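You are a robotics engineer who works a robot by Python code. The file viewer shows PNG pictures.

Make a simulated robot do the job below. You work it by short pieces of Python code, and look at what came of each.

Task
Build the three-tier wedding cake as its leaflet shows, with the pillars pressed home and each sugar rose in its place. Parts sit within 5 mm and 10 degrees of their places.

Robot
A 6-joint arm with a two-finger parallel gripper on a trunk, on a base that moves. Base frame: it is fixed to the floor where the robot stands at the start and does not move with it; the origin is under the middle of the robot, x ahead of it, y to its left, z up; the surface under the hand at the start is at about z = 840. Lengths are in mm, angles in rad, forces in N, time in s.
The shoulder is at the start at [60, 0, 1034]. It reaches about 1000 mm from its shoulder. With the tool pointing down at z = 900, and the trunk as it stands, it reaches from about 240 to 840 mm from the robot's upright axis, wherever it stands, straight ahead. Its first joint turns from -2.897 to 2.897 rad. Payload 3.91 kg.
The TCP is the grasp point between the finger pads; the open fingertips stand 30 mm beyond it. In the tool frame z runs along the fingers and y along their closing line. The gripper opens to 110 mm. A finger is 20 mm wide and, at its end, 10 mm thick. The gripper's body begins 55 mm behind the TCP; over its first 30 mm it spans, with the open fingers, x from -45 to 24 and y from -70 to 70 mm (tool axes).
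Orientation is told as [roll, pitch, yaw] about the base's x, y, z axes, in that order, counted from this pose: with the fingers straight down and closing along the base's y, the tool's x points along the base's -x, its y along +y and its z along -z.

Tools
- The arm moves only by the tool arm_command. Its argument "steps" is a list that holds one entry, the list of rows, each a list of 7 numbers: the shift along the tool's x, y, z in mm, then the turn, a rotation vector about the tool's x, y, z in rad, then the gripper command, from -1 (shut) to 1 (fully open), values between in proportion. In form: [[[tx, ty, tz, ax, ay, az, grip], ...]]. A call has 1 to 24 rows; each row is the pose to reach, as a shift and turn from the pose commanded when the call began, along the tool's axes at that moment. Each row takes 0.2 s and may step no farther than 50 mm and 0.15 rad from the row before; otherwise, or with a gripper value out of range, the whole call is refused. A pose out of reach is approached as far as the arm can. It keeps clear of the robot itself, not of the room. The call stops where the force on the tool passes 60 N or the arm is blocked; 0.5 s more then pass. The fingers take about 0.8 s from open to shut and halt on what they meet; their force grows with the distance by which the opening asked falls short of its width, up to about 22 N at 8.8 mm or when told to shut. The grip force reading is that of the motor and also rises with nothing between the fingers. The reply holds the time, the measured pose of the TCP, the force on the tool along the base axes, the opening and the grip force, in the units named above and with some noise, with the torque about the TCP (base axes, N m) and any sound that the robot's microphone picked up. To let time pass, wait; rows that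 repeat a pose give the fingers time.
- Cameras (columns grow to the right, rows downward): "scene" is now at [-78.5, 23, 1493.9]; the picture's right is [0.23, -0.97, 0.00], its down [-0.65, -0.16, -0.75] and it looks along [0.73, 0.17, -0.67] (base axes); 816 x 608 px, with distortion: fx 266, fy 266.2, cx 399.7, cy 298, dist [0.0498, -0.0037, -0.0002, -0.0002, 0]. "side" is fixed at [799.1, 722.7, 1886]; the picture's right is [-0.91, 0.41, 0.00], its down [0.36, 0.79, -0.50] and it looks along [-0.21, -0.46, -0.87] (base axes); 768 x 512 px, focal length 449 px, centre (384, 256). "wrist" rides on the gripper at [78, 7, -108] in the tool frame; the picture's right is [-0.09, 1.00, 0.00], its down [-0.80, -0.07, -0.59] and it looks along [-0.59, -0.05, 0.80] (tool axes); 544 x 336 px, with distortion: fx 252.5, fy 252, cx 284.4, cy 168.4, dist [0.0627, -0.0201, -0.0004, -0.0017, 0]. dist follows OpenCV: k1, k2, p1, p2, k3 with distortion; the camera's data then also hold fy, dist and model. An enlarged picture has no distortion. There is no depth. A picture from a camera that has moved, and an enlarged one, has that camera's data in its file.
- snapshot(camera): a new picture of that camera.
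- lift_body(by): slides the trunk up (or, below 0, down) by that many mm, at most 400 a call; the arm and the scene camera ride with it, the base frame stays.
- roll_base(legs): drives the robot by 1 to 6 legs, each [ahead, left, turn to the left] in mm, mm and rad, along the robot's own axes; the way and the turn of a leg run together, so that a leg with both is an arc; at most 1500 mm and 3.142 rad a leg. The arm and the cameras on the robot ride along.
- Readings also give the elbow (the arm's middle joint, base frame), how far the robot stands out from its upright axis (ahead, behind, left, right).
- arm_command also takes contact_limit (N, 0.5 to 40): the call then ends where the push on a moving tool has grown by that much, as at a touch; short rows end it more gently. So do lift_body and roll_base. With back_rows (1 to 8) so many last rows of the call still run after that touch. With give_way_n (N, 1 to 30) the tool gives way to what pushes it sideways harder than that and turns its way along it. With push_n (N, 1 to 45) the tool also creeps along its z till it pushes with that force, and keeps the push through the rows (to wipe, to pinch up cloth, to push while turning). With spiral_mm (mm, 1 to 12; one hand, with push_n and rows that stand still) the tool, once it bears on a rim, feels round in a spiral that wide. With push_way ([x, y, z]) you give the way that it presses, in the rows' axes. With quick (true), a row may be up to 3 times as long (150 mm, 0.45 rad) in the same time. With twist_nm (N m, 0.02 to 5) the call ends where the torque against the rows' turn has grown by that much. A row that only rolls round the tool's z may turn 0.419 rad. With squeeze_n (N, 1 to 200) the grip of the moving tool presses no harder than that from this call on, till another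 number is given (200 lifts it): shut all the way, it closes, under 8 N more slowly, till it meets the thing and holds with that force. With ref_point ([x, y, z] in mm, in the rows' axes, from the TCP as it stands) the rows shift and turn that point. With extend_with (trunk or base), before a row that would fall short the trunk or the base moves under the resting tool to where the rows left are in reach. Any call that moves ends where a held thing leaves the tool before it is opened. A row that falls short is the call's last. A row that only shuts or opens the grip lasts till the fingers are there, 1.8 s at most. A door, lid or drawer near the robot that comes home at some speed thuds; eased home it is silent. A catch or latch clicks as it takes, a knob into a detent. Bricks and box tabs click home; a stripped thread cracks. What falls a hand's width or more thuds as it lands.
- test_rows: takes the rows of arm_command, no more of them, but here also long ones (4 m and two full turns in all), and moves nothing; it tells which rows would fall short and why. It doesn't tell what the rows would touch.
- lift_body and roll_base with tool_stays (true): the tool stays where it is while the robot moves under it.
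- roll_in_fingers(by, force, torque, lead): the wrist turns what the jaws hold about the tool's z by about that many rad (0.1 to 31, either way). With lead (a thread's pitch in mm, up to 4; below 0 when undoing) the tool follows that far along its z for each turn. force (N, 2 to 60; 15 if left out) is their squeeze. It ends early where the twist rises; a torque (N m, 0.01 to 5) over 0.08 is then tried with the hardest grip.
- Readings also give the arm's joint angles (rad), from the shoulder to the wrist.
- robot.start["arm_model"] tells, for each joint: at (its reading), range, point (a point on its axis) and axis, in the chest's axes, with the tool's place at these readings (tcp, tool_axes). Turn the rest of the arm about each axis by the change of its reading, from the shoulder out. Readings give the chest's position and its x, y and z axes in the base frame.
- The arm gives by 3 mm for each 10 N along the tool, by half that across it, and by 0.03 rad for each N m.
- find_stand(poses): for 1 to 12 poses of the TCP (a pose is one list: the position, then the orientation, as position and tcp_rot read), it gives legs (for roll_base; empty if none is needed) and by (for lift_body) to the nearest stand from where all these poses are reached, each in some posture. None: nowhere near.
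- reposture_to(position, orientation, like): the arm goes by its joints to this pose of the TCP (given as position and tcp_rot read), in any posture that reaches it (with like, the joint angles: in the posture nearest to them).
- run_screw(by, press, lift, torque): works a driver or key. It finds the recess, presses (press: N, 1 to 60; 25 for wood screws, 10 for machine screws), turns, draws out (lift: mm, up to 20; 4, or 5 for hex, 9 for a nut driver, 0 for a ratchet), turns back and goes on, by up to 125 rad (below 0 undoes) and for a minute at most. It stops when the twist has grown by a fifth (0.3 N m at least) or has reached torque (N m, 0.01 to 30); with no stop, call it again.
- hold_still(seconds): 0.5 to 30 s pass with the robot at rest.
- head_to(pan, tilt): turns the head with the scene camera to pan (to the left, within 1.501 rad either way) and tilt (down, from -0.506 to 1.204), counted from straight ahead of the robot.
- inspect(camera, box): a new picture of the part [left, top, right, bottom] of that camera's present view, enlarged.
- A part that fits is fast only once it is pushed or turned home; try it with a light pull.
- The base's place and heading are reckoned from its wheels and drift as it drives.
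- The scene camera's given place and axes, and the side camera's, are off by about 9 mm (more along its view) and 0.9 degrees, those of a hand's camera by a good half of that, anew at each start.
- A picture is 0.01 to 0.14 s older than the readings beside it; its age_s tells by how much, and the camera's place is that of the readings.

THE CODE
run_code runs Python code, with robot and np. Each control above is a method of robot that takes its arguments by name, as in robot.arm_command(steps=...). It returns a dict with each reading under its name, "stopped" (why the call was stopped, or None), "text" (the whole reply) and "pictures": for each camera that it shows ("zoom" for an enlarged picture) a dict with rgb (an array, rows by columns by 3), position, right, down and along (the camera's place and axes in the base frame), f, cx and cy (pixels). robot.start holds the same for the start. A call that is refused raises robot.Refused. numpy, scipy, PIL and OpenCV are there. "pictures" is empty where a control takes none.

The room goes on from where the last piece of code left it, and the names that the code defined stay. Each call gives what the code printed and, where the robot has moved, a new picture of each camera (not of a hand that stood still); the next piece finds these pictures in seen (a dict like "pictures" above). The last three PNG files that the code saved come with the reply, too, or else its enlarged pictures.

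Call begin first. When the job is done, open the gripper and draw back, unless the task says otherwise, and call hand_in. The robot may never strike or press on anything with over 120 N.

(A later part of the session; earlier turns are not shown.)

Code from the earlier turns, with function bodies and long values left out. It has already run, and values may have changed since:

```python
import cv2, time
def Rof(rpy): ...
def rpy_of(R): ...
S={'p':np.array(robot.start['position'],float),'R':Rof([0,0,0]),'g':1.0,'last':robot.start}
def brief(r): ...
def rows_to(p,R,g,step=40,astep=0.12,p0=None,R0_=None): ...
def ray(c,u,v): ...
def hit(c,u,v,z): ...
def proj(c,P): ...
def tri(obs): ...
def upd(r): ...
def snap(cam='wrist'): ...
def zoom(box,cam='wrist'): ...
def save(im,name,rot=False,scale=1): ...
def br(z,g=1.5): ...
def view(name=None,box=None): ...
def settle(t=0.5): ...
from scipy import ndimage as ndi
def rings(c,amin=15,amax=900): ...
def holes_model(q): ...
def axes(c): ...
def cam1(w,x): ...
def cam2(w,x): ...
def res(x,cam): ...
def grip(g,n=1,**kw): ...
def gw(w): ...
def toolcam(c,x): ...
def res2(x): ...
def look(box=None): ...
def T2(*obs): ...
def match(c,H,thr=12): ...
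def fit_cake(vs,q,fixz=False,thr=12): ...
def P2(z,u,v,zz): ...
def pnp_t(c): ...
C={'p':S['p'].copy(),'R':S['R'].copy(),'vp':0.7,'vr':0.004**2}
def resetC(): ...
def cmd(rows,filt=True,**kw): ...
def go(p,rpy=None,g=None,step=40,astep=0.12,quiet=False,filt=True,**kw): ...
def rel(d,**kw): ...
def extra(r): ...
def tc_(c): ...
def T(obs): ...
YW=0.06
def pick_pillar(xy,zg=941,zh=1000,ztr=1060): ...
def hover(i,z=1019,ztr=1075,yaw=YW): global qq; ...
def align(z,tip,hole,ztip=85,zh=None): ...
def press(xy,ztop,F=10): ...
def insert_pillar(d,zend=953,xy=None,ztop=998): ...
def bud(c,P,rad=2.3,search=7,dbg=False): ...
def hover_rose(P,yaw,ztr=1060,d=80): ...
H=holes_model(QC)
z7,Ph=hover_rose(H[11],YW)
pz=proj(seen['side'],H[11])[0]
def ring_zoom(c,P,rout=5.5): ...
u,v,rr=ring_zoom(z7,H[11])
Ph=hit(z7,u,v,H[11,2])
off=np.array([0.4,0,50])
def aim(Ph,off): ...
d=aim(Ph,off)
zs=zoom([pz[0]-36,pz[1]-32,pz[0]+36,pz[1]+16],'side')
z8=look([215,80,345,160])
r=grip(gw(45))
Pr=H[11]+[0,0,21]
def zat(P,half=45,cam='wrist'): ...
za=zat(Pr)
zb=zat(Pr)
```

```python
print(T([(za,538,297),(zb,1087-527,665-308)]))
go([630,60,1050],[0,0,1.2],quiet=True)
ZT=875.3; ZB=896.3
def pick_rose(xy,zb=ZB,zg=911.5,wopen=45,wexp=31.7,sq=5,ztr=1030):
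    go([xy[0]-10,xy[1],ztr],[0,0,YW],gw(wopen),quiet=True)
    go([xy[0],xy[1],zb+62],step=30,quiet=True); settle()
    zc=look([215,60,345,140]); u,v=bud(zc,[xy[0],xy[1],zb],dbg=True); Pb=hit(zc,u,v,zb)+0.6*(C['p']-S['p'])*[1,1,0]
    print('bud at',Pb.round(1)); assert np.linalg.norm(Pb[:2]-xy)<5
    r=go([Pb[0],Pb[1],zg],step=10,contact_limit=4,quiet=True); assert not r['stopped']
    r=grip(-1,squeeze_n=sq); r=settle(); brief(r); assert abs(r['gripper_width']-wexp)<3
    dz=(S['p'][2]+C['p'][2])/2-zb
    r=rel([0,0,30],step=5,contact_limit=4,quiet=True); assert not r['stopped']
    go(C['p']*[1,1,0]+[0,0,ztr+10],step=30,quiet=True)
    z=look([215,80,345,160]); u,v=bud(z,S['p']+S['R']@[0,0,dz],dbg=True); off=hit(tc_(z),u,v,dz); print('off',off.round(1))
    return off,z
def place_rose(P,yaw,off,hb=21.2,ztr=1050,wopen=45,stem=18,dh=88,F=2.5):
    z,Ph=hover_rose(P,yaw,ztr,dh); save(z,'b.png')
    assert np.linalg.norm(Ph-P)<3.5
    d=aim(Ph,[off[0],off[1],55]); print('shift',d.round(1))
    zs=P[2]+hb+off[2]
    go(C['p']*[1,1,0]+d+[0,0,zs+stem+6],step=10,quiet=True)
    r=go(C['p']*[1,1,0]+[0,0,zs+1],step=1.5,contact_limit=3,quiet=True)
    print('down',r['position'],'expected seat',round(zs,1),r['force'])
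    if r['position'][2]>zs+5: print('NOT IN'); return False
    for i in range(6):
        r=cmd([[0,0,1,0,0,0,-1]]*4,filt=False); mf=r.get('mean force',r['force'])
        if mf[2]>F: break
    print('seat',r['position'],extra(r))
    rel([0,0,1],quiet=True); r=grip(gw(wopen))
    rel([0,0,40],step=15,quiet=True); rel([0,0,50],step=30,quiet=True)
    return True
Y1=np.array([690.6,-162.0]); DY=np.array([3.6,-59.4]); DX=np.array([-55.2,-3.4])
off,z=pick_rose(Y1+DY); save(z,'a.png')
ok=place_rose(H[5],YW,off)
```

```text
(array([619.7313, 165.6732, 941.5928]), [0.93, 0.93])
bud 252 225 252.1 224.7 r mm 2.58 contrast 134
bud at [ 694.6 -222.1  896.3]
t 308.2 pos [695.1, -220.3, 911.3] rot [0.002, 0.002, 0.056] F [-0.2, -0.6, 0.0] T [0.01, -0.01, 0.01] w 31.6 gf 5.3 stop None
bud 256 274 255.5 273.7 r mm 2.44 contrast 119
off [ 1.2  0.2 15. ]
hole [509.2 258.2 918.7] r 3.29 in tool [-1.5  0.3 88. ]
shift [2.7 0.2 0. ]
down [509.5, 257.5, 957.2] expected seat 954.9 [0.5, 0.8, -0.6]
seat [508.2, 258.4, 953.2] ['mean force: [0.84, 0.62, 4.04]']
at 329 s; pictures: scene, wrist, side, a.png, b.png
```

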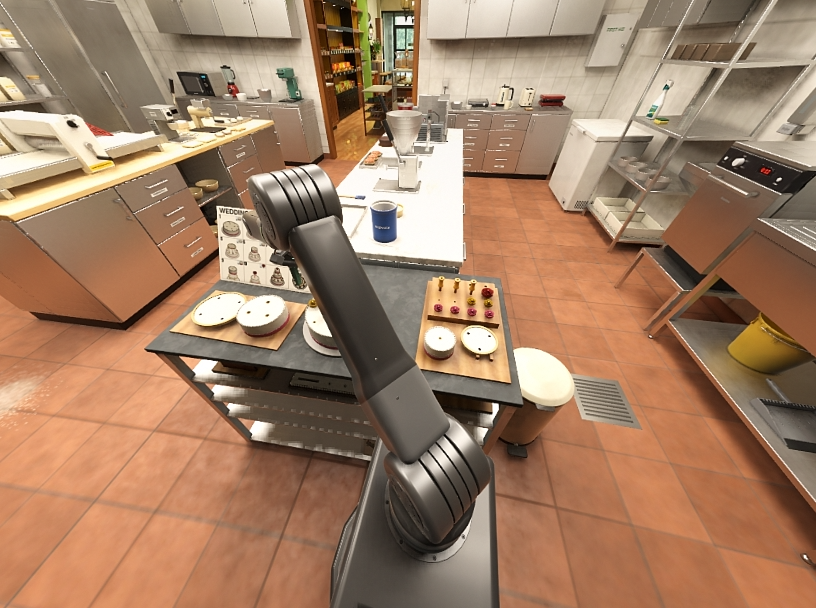

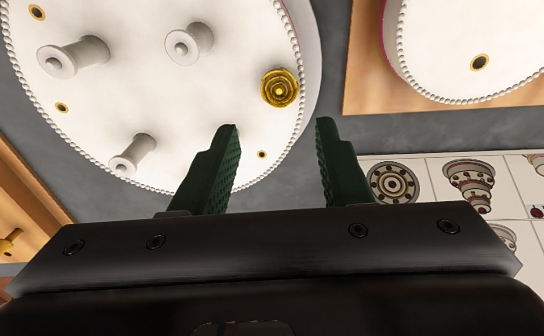

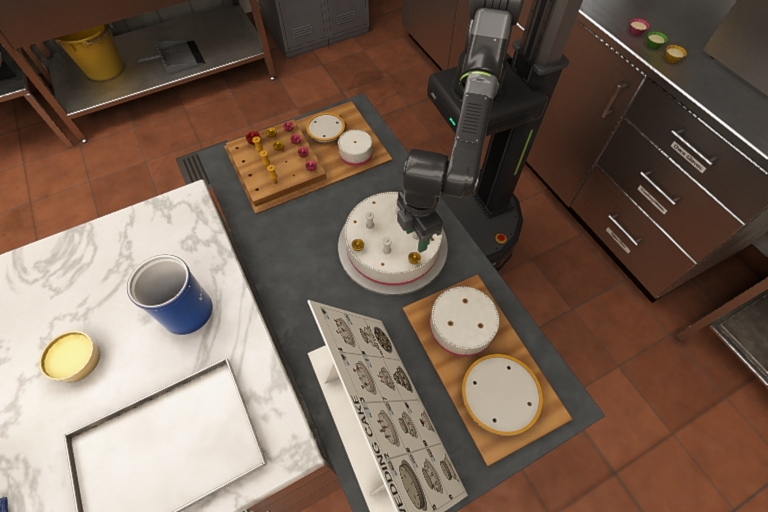

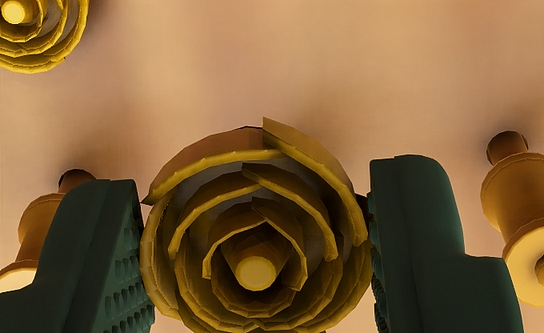

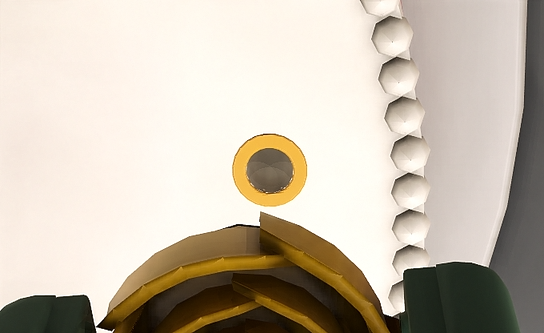

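```python
off,z=pick_rose(Y1+2*DY); save(z,'a.png')
ok=place_rose(H[7],YW,off); assert ok
off,z=pick_rose(Y1+3*DY); save(z,'a.png')
ok=place_rose(H[9],YW,off); assert ok
```

```text
bud 265 219 265.0 219.0 r mm 2.59 contrast 147
bud at [ 697.3 -281.1  896.3]
t 338.8 pos [699.6, -280.3, 912.5] rot [0.003, 0.001, 0.056] F [-0.9, 0.0, 0.0] T [-0.01, 0.01, 0.02] w 31.3 gf 5.6 stop None
bud 256 269 255.8 268.5 r mm 2.46 contrast 105
off [ 1.6  0.2 15.7]
hole [417.  145.8 918.7] r 3.28 in tool [-0.   1.1 88. ]
shift [1.6 0.9 0. ]
down [417.9, 145.1, 958.3] expected seat 955.6 [0.5, 0.8, 0.2]
seat [417.1, 144.7, 956.4] ['mean force: [0.38, 0.08, 3.59]']
bud 238 229 237.4 229.1 r mm 2.58 contrast 143
bud at [ 702.6 -342.1  896.3]
t 366.7 pos [701.9, -341.9, 911.8] rot [0.003, 0.001, 0.061] F [-0.3, 0.9, 2.7] T [0.0, 0.0, 0.0] w 31.5 gf 5.3 stop None
bud 256 282 255.6 282.4 r mm 2.39 contrast 128
off [-0.3  0.  15.3]
!! off by [-0.2  6.  -1.5]
hole [530.6  53.2 918.7] r 3.29 in tool [-1.1  3.5 89. ]
shift [0.7 3.5 0. ]
t 377.1 pos [530.0, 50.5, 975.4] rot [0.001, -0.002, 0.062] F [0.0, -0.1, 0.4] T [0.04, -0.03, 0.05] w 31.5 gf 5.8 stop stopped in row 6: the force on the tool changed by as much as was asked; the commanded pose now lies on the row's line, as far along as the tool got
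["stopped in row 6: the force on the tool changed by as much as was asked; the commanded pose now lies on the row's line, as far along as the tool got"]
down [530.0, 50.5, 975.4] expected seat 955.2 [0.0, -0.1, 0.4]
NOT IN
Traceback (most recent call last):
  File "code46", line 5, in <module>
    ok=place_rose(H[9],YW,off); assert ok
                                       ^^
AssertionError
at 377 s; pictures: scene, wrist, side, a.png, b.png
```

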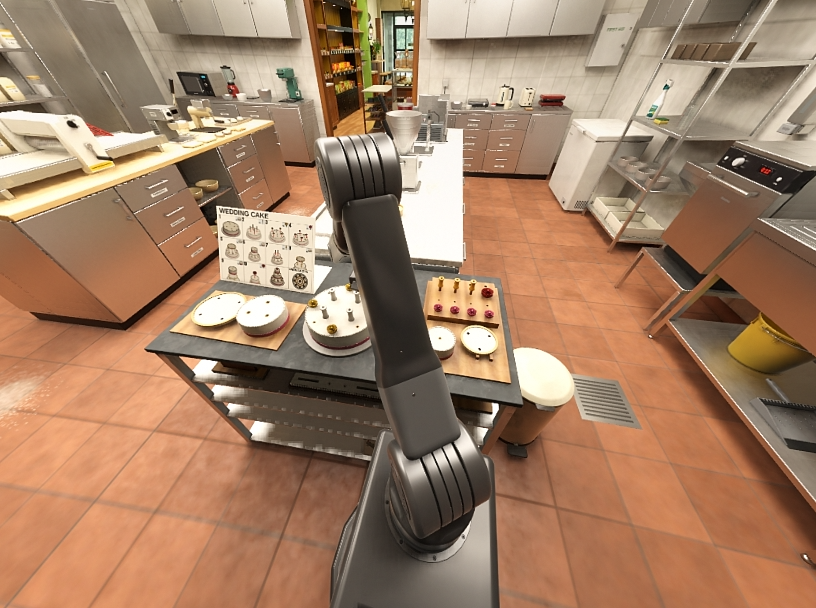

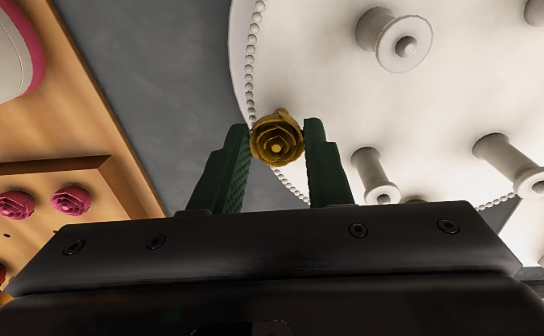

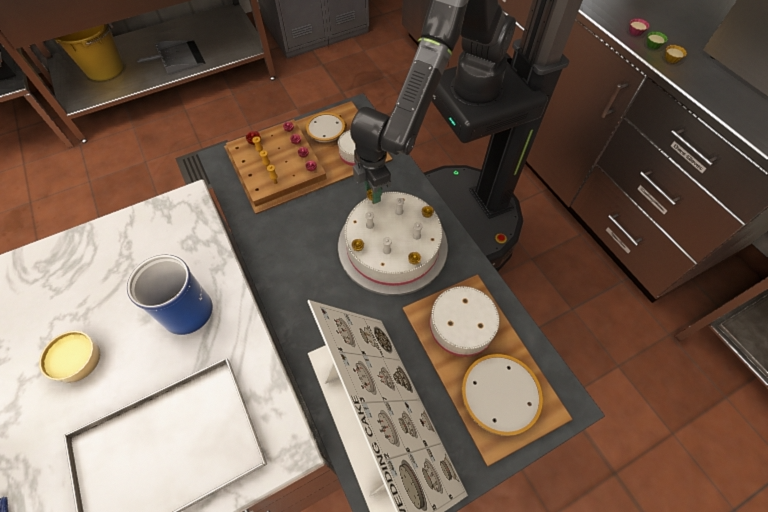

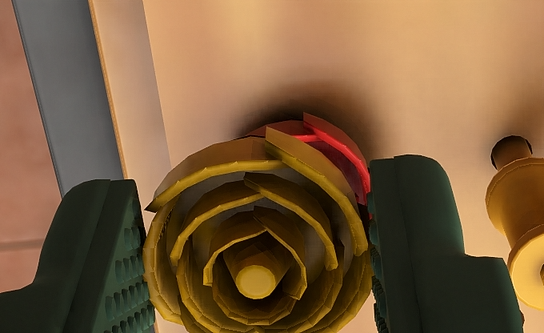

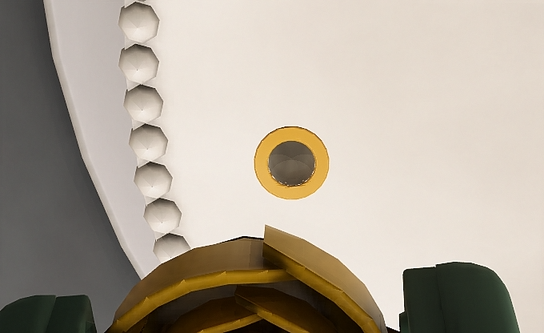

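```python
def place_rose(P,yaw,off,hb=22,ztr=1050,wopen=45,stem=20,dh=88,F=2.5,first=True):
    if first:
        go([P[0],P[1],ztr],[0,0,yaw],quiet=True,filt=False); settle()
    go([P[0],P[1],P[2]+dh],step=20,quiet=True)
    for it in range(5):
        settle(); z=look([235,70,325,130]); u,v,r=ring_zoom(z,P); Ph=hit(z,u,v,P[2]); save(z,'b.png')
        assert np.linalg.norm(Ph-P)<3.5 and 2.8<r<3.8,(Ph,r)
        d=aim(Ph,[off[0],off[1],55]); print('hole',Ph.round(1),'shift',d.round(1))
        if np.linalg.norm(d)<1.0: break
        rel(d*0.8,quiet=True)
    zs=P[2]+hb+off[2]
    go(C['p']*[1,1,0]+d*0.5+[0,0,zs+stem+6],step=10,quiet=True)
    r=go(C['p']*[1,1,0]+[0,0,zs+1],step=1.5,contact_limit=3,quiet=True)
    print('down',r['position'],'expected seat',round(zs,1),r['force'])
    if r['position'][2]>zs+5: print('NOT IN'); return False
    for i in range(6):
        r=cmd([[0,0,1,0,0,0,-1]]*4,filt=False); mf=r.get('mean force',r['force'])
        if mf[2]>F: break
    print('seat',r['position'],extra(r))
    rel([0,0,1],quiet=True); r=grip(gw(wopen))
    rel([0,0,40],step=15,quiet=True); rel([0,0,50],step=30,quiet=True)
    return True
rel([0,0,25],step=10,quiet=True); settle()
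z=look([215,80,345,160]); u,v=bud(z,S['p']+S['R']@[0,0,15.3],dbg=True); print(hit(tc_(z),u,v,15.3),off); save(z,'a.png')
```

```text
bud 255 283 255.1 283.7 r mm 2.36 contrast 126
[-0.4873 -0.0662 15.3   ] [-0.2952  0.0107 15.3173]
at 379 s; pictures: scene, wrist, side, a.png
```

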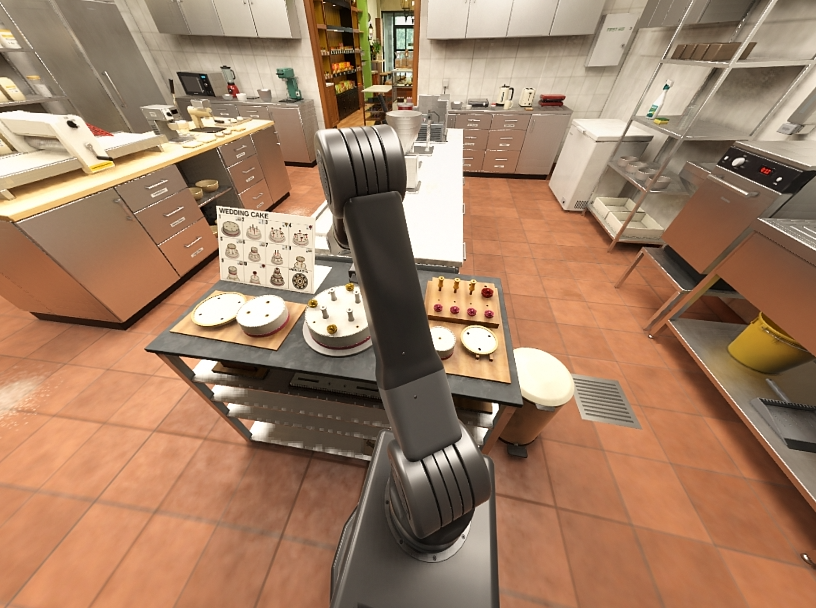

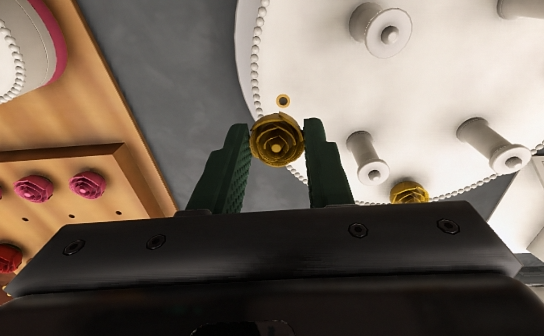

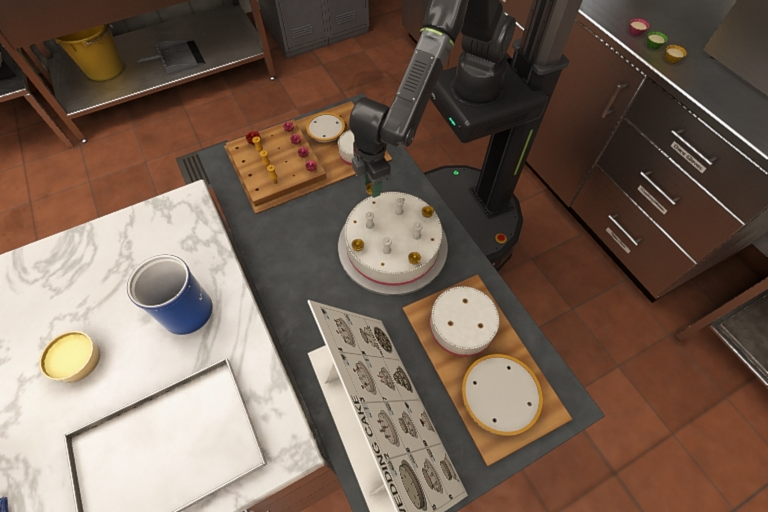

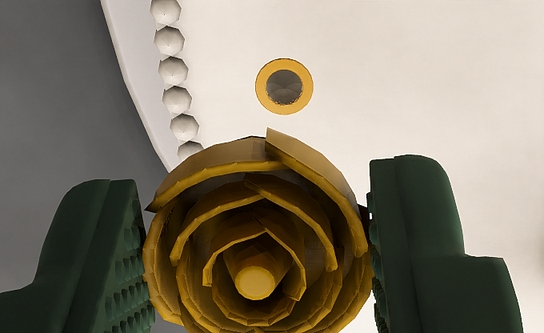

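```python
ok=place_rose(H[9],YW,off,first=False); assert ok
off,z=pick_rose(Y1+DX); save(z,'a.png')
ok=place_rose(H[4],0.886,off); assert ok
```

```text
hole [529.6  52.7 918.7] shift [0.1 0.6 0. ]
down [530.0, 53.8, 957.8] expected seat 956.0 [-0.8, -1.7, 0.4]
seat [529.0, 54.0, 955.2] ['mean force: [-0.32, 0.57, 3.56]']
bud 267 217 266.8 216.7 r mm 2.48 contrast 116
bud at [ 635.  -165.2  896.3]
t 399.4 pos [632.6, -165.7, 911.5] rot [-0.001, 0.0, 0.054] F [-0.2, 0.2, -0.2] T [-0.01, 0.0, -0.02] w 31.3 gf 6.1 stop None
bud 256 285 256.1 285.8 r mm 2.27 contrast 107
off [-0.7  0.  15.1]
hole [585.1 234.7 918.7] shift [-1.3  0.   0. ]
hole [583.8 235.7 918.7] shift [-0.7 -0.9  0. ]
hole [583.5 235.6 918.7] shift [ 0.3 -0.2  0. ]
down [583.8, 234.2, 958.0] expected seat 955.8 [0.1, -0.5, 0.3]
seat [582.9, 234.0, 955.4] ['mean force: [-0.82, 0.39, 2.51]']
at 422 s; pictures: scene, wrist, side, a.png, b.png
```

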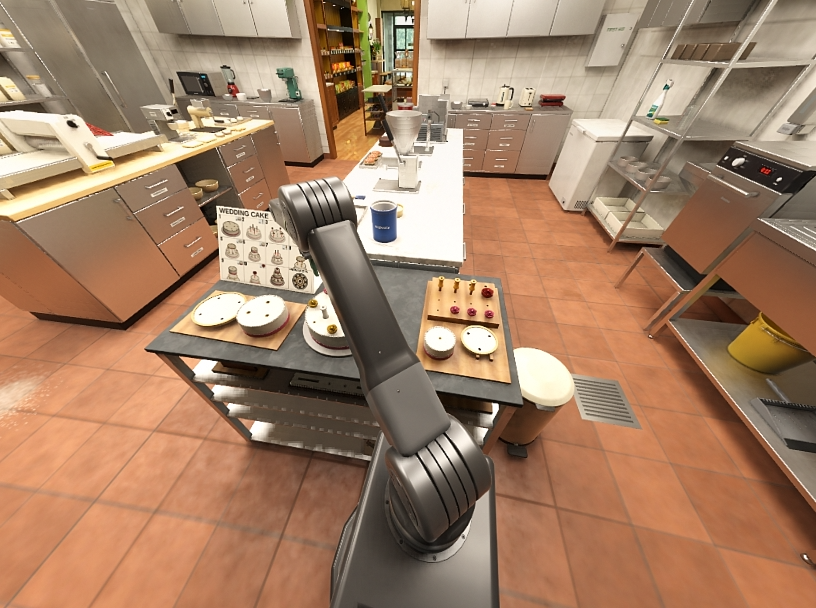

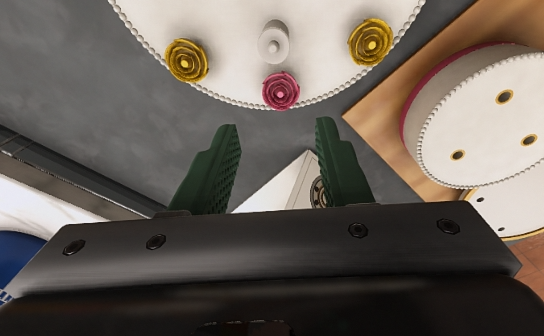

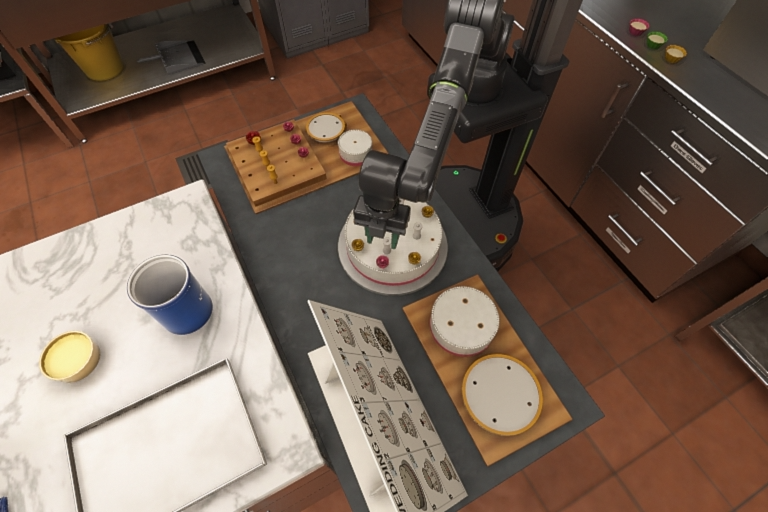

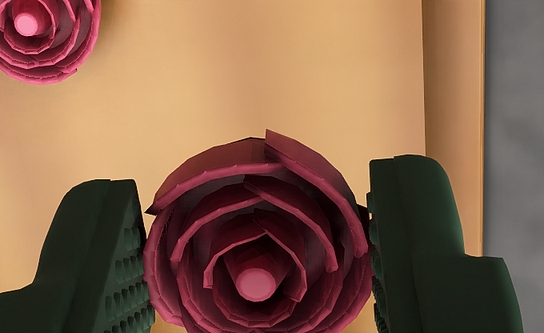

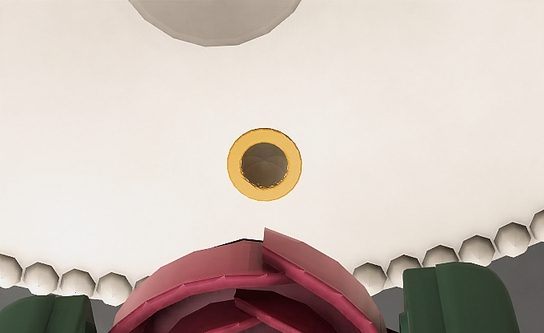

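```python
for k,(i,yaw) in enumerate([(6,-0.685),(10,-0.685),(8,0.886)]):
    off,z=pick_rose(Y1+DX+(k+1)*DY+[0,-0.5]); save(z,'a.png')
    ok=place_rose(H[i],yaw,off); assert ok
go([480,155,1090],[0,0,0],1); settle(); w=look(); save(w,'w.png',True,2)
```

```text
bud 258 215 257.4 214.9 r mm 2.5 contrast 118
bud at [ 638.1 -226.   896.3]
t 431.4 pos [636.2, -227.7, 912.3] rot [0.005, -0.003, 0.062] F [0.3, 1.1, 0.1] T [0.01, -0.06, -0.02] w 31.5 gf 5.1 stop None
bud 255 286 255.1 286.6 r mm 2.32 contrast 103
off [-1.2 -0.2 15.7]
hole [438.9 220.9 918.7] shift [-2.7  1.7  0. ]
hole [439.  221.1 918.7] shift [0.5 0.1 0. ]
down [438.3, 222.1, 955.9] expected seat 956.4 [-0.2, -0.1, 0.0]
seat [438.0, 221.8, 955.3] ['mean force: [0.66, -0.88, 3.66]']
bud 261 209 260.6 209.2 r mm 2.54 contrast 112
bud at [ 642.  -285.   896.3]
t 460.7 pos [642.0, -284.4, 910.4] rot [0.002, 0.001, 0.058] F [-0.2, 0.4, 0.5] T [0.01, -0.04, 0.01] w 31.5 gf 5.8 stop None
bud 255 279 255.3 279.3 r mm 2.38 contrast 86
off [ 0.7  0.1 14.6]
hole [598.   89.5 918.7] shift [ 0.1 -0.3  0. ]
down [599.7, 90.4, 955.2] expected seat 955.3 [-0.6, -0.9, 0.2]
seat [599.0, 90.8, 956.4] ['mean force: [-0.02, -1.37, 2.76]']
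bud 245 209 245.2 208.8 r mm 2.53 contrast 123
bud at [ 646.  -346.3  896.3]
t 488.5 pos [646.1, -345.5, 913.1] rot [0.0, -0.001, 0.058] F [0.5, 0.6, -0.3] T [-0.01, -0.03, 0.01] w 31.5 gf 5.4 stop None
bud 256 274 255.8 273.9 r mm 2.37 contrast 103
off [ 0.5  0.1 16.2]
hole [453.9  76.3 918.7] shift [0.5 0.5 0. ]
down [454.3, 76.1, 956.3] expected seat 956.9 [-0.6, 0.5, 0.6]
seat [453.2, 75.5, 955.8] ['mean force: [1.31, 1.55, 4.18]']
t 509.1 pos [480.6, 154.5, 1088.2] rot [-0.002, 0.004, -0.005] F [0.0, -0.3, -0.6] T [-0.02, 0.01, 0.0] w 110.4 gf 0.0 stop None
at 510 s; pictures: scene, wrist, side, a.png, b.png, w.png
```

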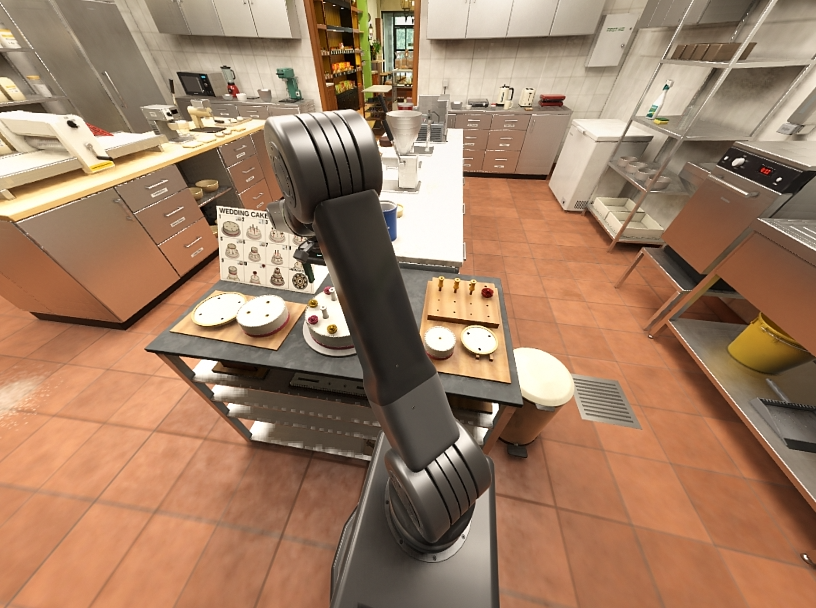

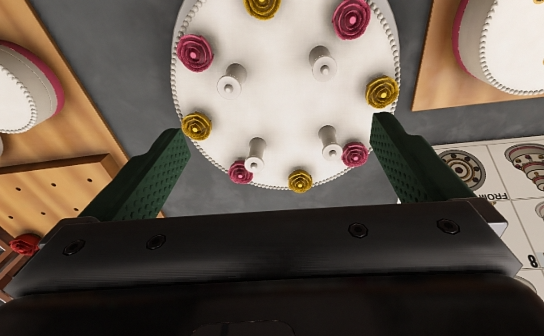

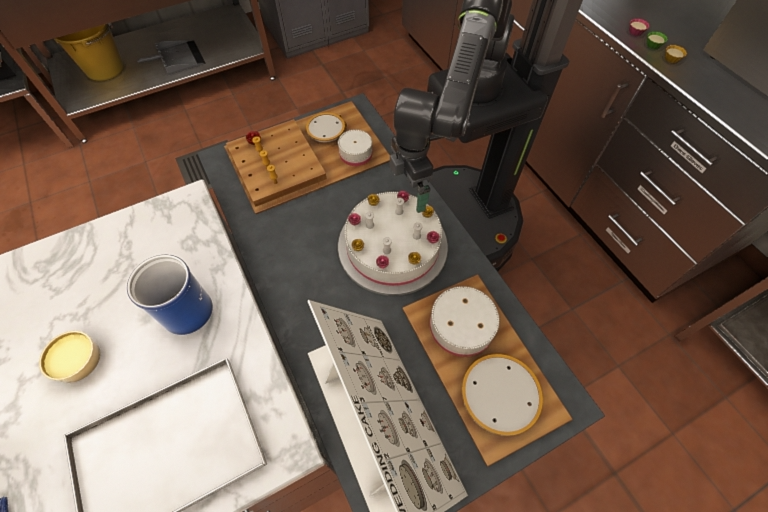

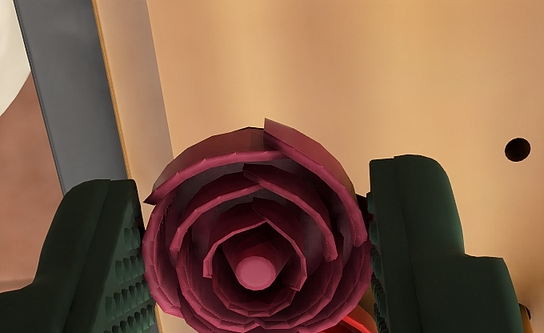

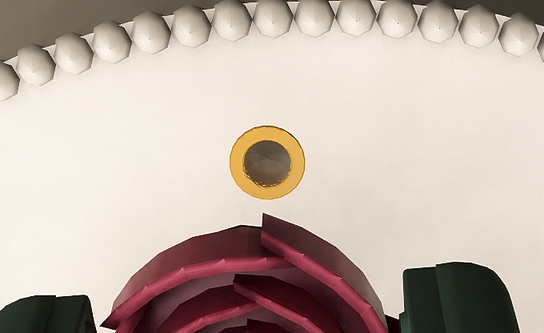

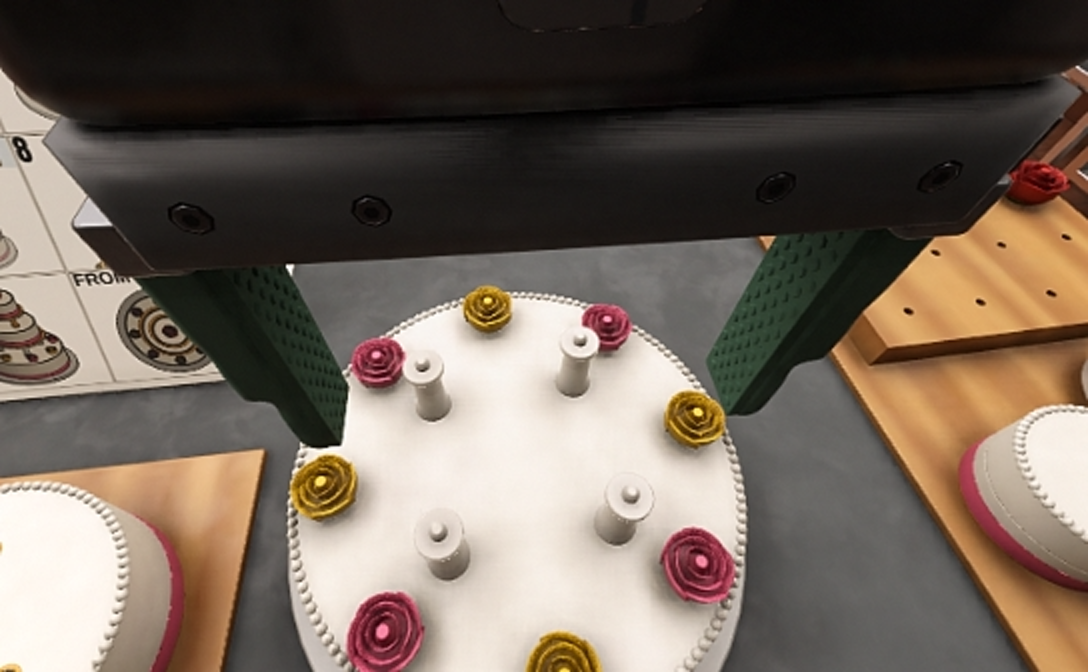

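```python
go([450,50,1150],[0,0,0],1,quiet=True)
r=upd(robot.roll_base(legs=[[0,220,0]])); brief(r); print(r['robot x, y, heading']); settle(); resetC()
LV=[]
for p,o in [([440,430,1020],[0,0,0]),([440,600,1000],[0,0,0]),([460,560,1010],[0,0,0.9]),([450,400,1030],[0,0,1.2]),([400,500,1030],[0,-0.2,0.0])]:
    go(p,o,1,quiet=True); settle(); LV.append(look())
save(np.vstack([LV[0]['rgb'],LV[1]['rgb']]),'a.png',False,2);save(np.vstack([LV[2]['rgb'],LV[3]['rgb']]),'b.png',False,2);save(LV[4],'c.png',False,2)
```

```text
t 512.3 pos [451.8, 268.7, 1151.8] rot [-0.003, -0.004, -0.004] F [0.5, 0.2, 0.3] T [-0.03, 0.0, -0.01] w 110.4 gf 0.0 stop None
[-0.7, 0.6, 0.005]
at 524 s; pictures: scene, wrist, side, a.png, b.png, c.png
```

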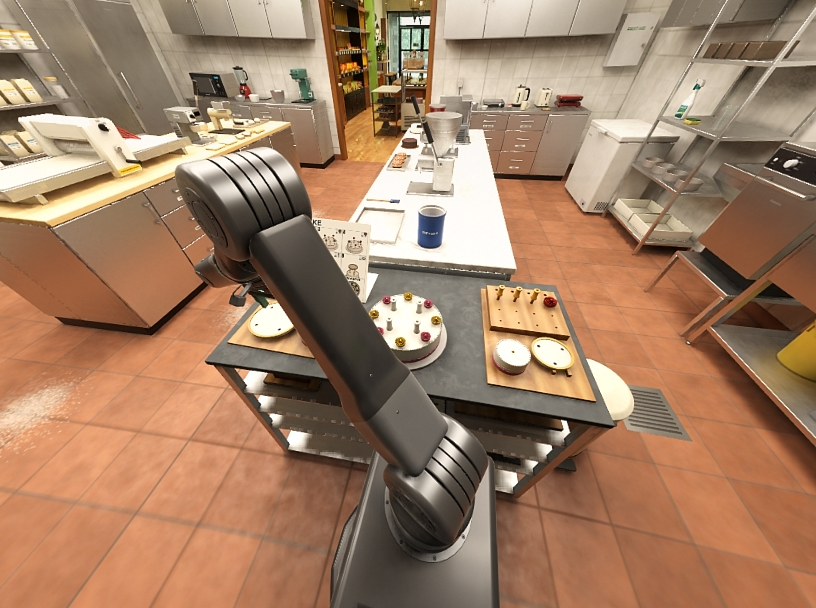

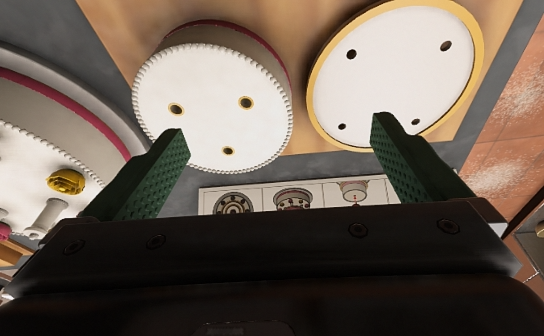

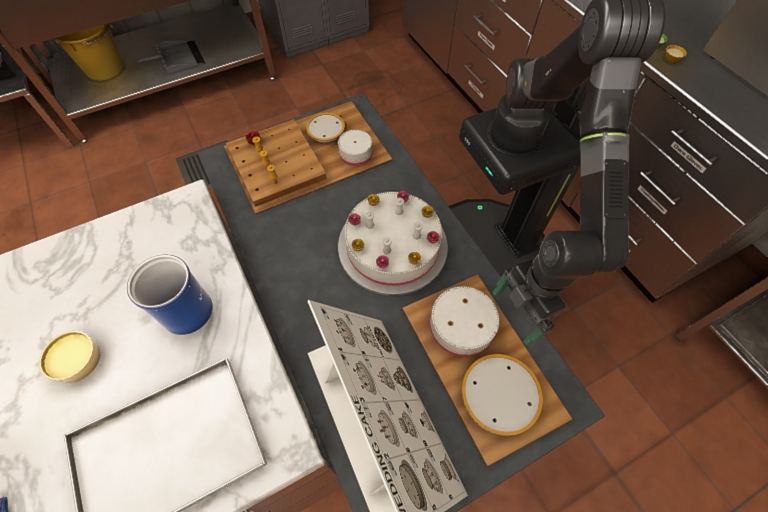

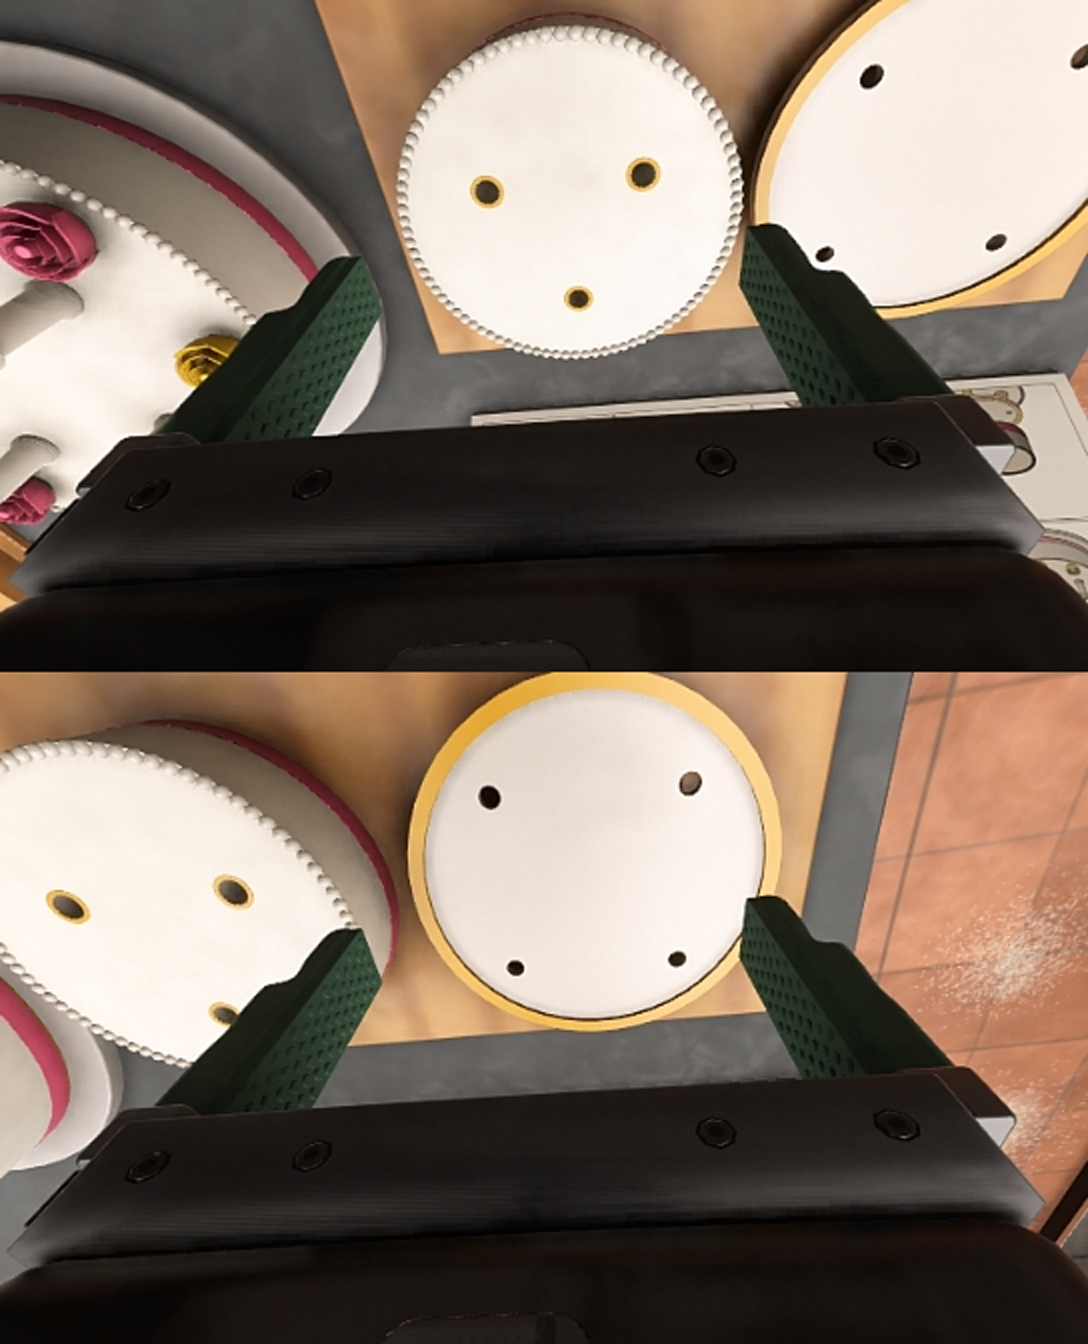

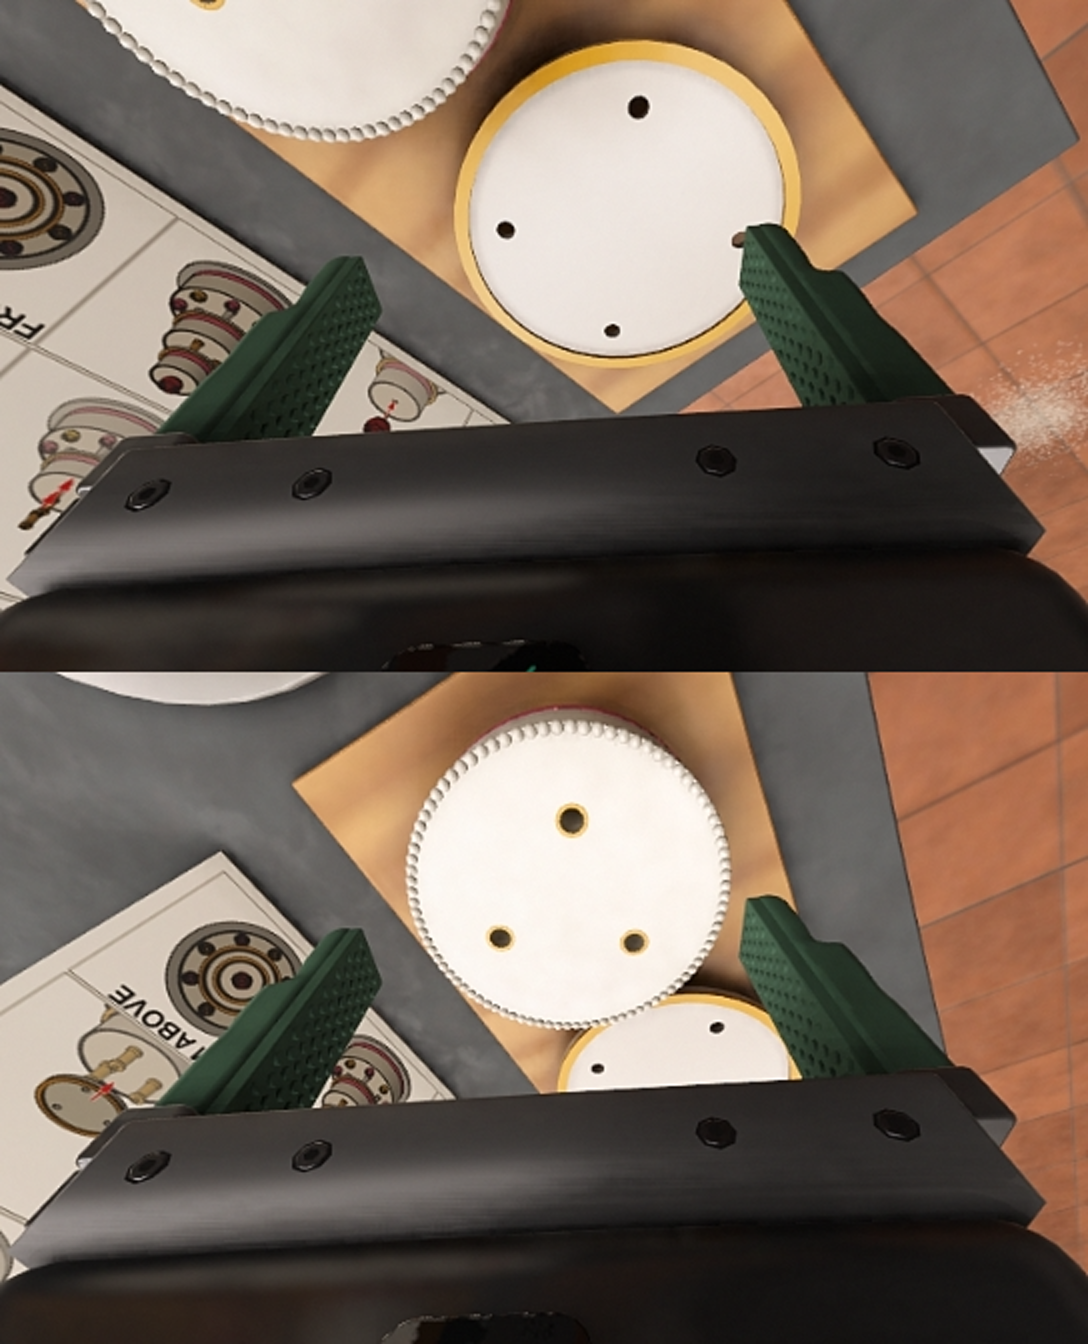

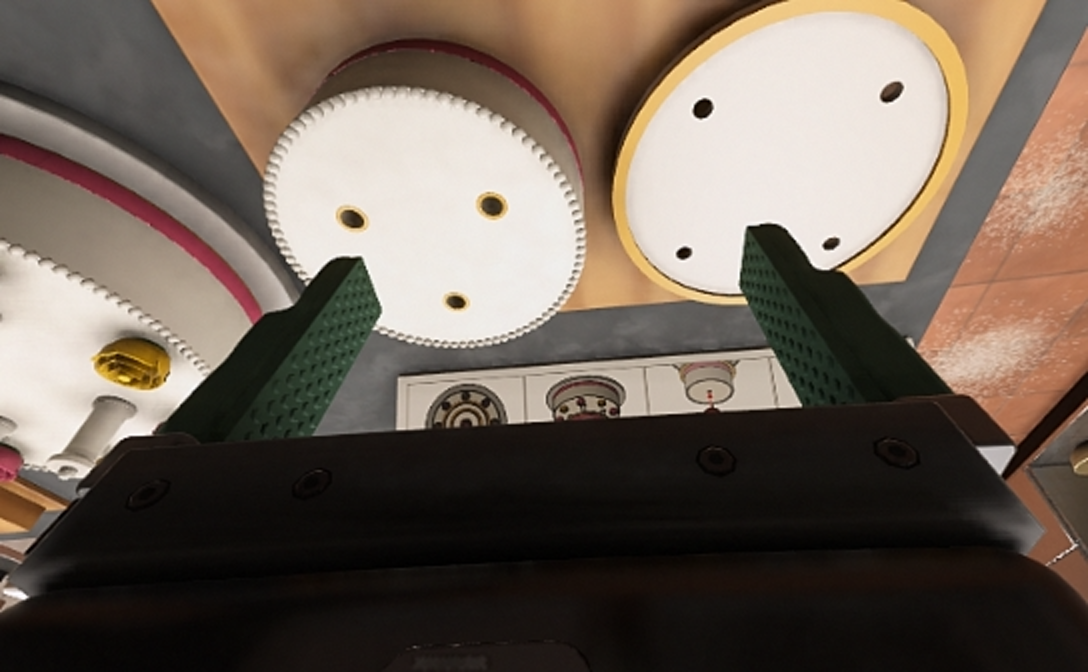

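```python
def TL(*obs):
    P,e=tri([(LV[i],u/2-.25,(v-(672 if i in(1,3) else 0))/2-.25) for i,u,v in obs]); return P.round(1),e
A={'t1':TL((0,487,191),(1,68,906),(3,572,820),(4,352,218)),'t2':TL((0,643,174),(1,233,892),(3,635,942),(4,492,205)),'t3':TL((0,579,298),(3,500,938),(4,456,301)),
'p1':TL((0,872,76),(1,490,797),(2,638,107),(3,717,1027),(4,703,108)),'p2':TL((1,690,783),(4,891,92)),'p3':TL((0,996,242),(1,677,959),(2,612,330),(4,831,243)),'p4':TL((0,825,254),(1,516,968),(2,506,230),(3,598,1068),(4,684,253)),
'boardFR':TL((0,440,353),(3,293,784)),'boardFL':TL((0,1062,297),(2,618,412),(4,904,280))}
for k,v in A.items(): print(k,v)
tc3=np.mean([A[k][0] for k in ('t1','t2','t3')],0); print('tier',tc3,[np.linalg.norm(A[k][0]-tc3).round(1) for k in ('t1','t2','t3')],[np.degrees(np.arctan2(*(A[k][0]-tc3)[1::-1])).round(1) for k in ('t1','t2','t3')])
pc=np.mean([A[k][0] for k in ('p1','p2','p3','p4')],0); print('plate',pc,[np.linalg.norm(A[k][0]-pc).round(1) for k in ('p1','p2','p3','p4')],[np.degrees(np.arctan2(*(A[k][0]-pc)[1::-1])).round(1) for k in ('p1','p2','p3','p4')])
print('tier R',[np.linalg.norm(P2(LV[0],u,v,tc3[2]+1)-tc3).round(1) for u,v in [(397,192),(744,200),(580,359)]])
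print('plate R',[np.linalg.norm((P2(LV[1],u,v-672,pc[2]+3)-pc)[:2]).round(1) for u,v in [(407,860),(425,860),(765,850),(782,850),(600,1031),(600,1022)]])
zt=839
print('board near-left',P2(LV[2],917,211,845),'table corner',P2(LV[2],1078,141,zt),'edge',P2(LV[3],869,0,zt),P2(LV[3],946,1067-672,zt),'board edge',P2(LV[3],730,0,845),P2(LV[3],790,900-672,845),'left edge',P2(LV[1],912,0,zt),P2(LV[1],855,950-672,zt))
```

```text
t1 (array([442.9, 395.9, 904.8]), [0.17, 0.88, 0.83, 0.48])
t2 (array([441.1, 465.1, 905.3]), [0.16, 0.63, 0.62, 0.21])
t3 (array([502.7, 432. , 905. ]), [0.44, 0.53, 0.37])
p1 (array([420. , 569.9, 869.7]), [0.47, 0.39, 0.87, 1.24, 0.42])
p2 (array([420.8, 656.3, 870.7]), [0.23, 0.23])
p3 (array([507.8, 654.8, 871.2]), [0.97, 0.18, 0.56, 0.56])
p4 (array([507.4, 568.4, 870. ]), [0.53, 0.53, 1.11, 1.02, 0.14])
boardFR (array([573. , 330.5, 850.3]), [0.09, 0.09])
boardFL (array([562.2, 726.4, 850.3]), [1.09, 1.0, 0.46])
tier [462.2333 431.     905.0333] [np.float64(40.1), np.float64(40.1), np.float64(40.5)] [np.float64(-118.8), np.float64(121.8), np.float64(1.4)]
plate [464.   612.35 870.4 ] [np.float64(61.1), np.float64(61.6), np.float64(61.0), np.float64(61.8)] [np.float64(-136.0), np.float64(134.5), np.float64(44.1), np.float64(-45.4)]
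tier R [np.float64(77.7), np.float64(78.9), np.float64(79.5)]
plate R [np.float64(87.5), np.float64(79.4), np.float64(79.9), np.float64(87.3), np.float64(87.8), np.float64(81.1)]
board near-left [344.0293 723.3947 845.    ] table corner [270.3579 746.0445 839.    ] edge [294.621  416.9414 839.    ] [276.0877 714.0856 839.    ] board edge [354.7089 385.3106 845.    ] [353.257  514.6598 845.    ] left edge [393.7477 753.4794 839.    ] [530.3734 764.7462 839.    ]
at 524 s; pictures: none, as the robot has not moved
```

```python
YP=np.pi/2-0.012
gp=np.array([pc[0]-83.7,pc[1]+1,0])
go(gp+[0,0,1000],[0,0,YP],gw(26),quiet=True)
go(gp+[0,0,915],step=25); settle()
za=look([200,70,360,170])
r=go(gp+[0,0,895],step=1,contact_limit=2); r=settle(); brief(r)
zb=look([200,70,360,170])
save(np.vstack([za['rgb'],zb['rgb']]),'a.png',False,2)
```

```text
t 529.0 pos [379.7, 613.2, 914.6] rot [0.003, 0.004, 1.56] F [-0.3, -1.0, 0.5] T [-0.02, 0.02, 0.0] w 44.1 gf 0.0 stop None
t 534.2 pos [379.5, 612.8, 898.0] rot [0.0, 0.001, 1.558] F [-0.1, 0.2, 0.9] T [0.02, 0.01, -0.03] w 25.8 gf 0.0 stop stopped in row 20: the force on the tool changed by as much as was asked; the commanded pose now lies on the row's line, as far along as the tool got
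["stopped in row 20: the force on the tool changed by as much as was asked; the commanded pose now lies on the row's line, as far along as the tool got"]
t 534.7 pos [379.6, 612.8, 898.0] rot [0.0, -0.001, 1.558] F [0.3, -0.5, -0.2] T [-0.01, 0.0, -0.01] w 25.8 gf 0.2 stop None
at 535 s; pictures: scene, wrist, side, a.png
```

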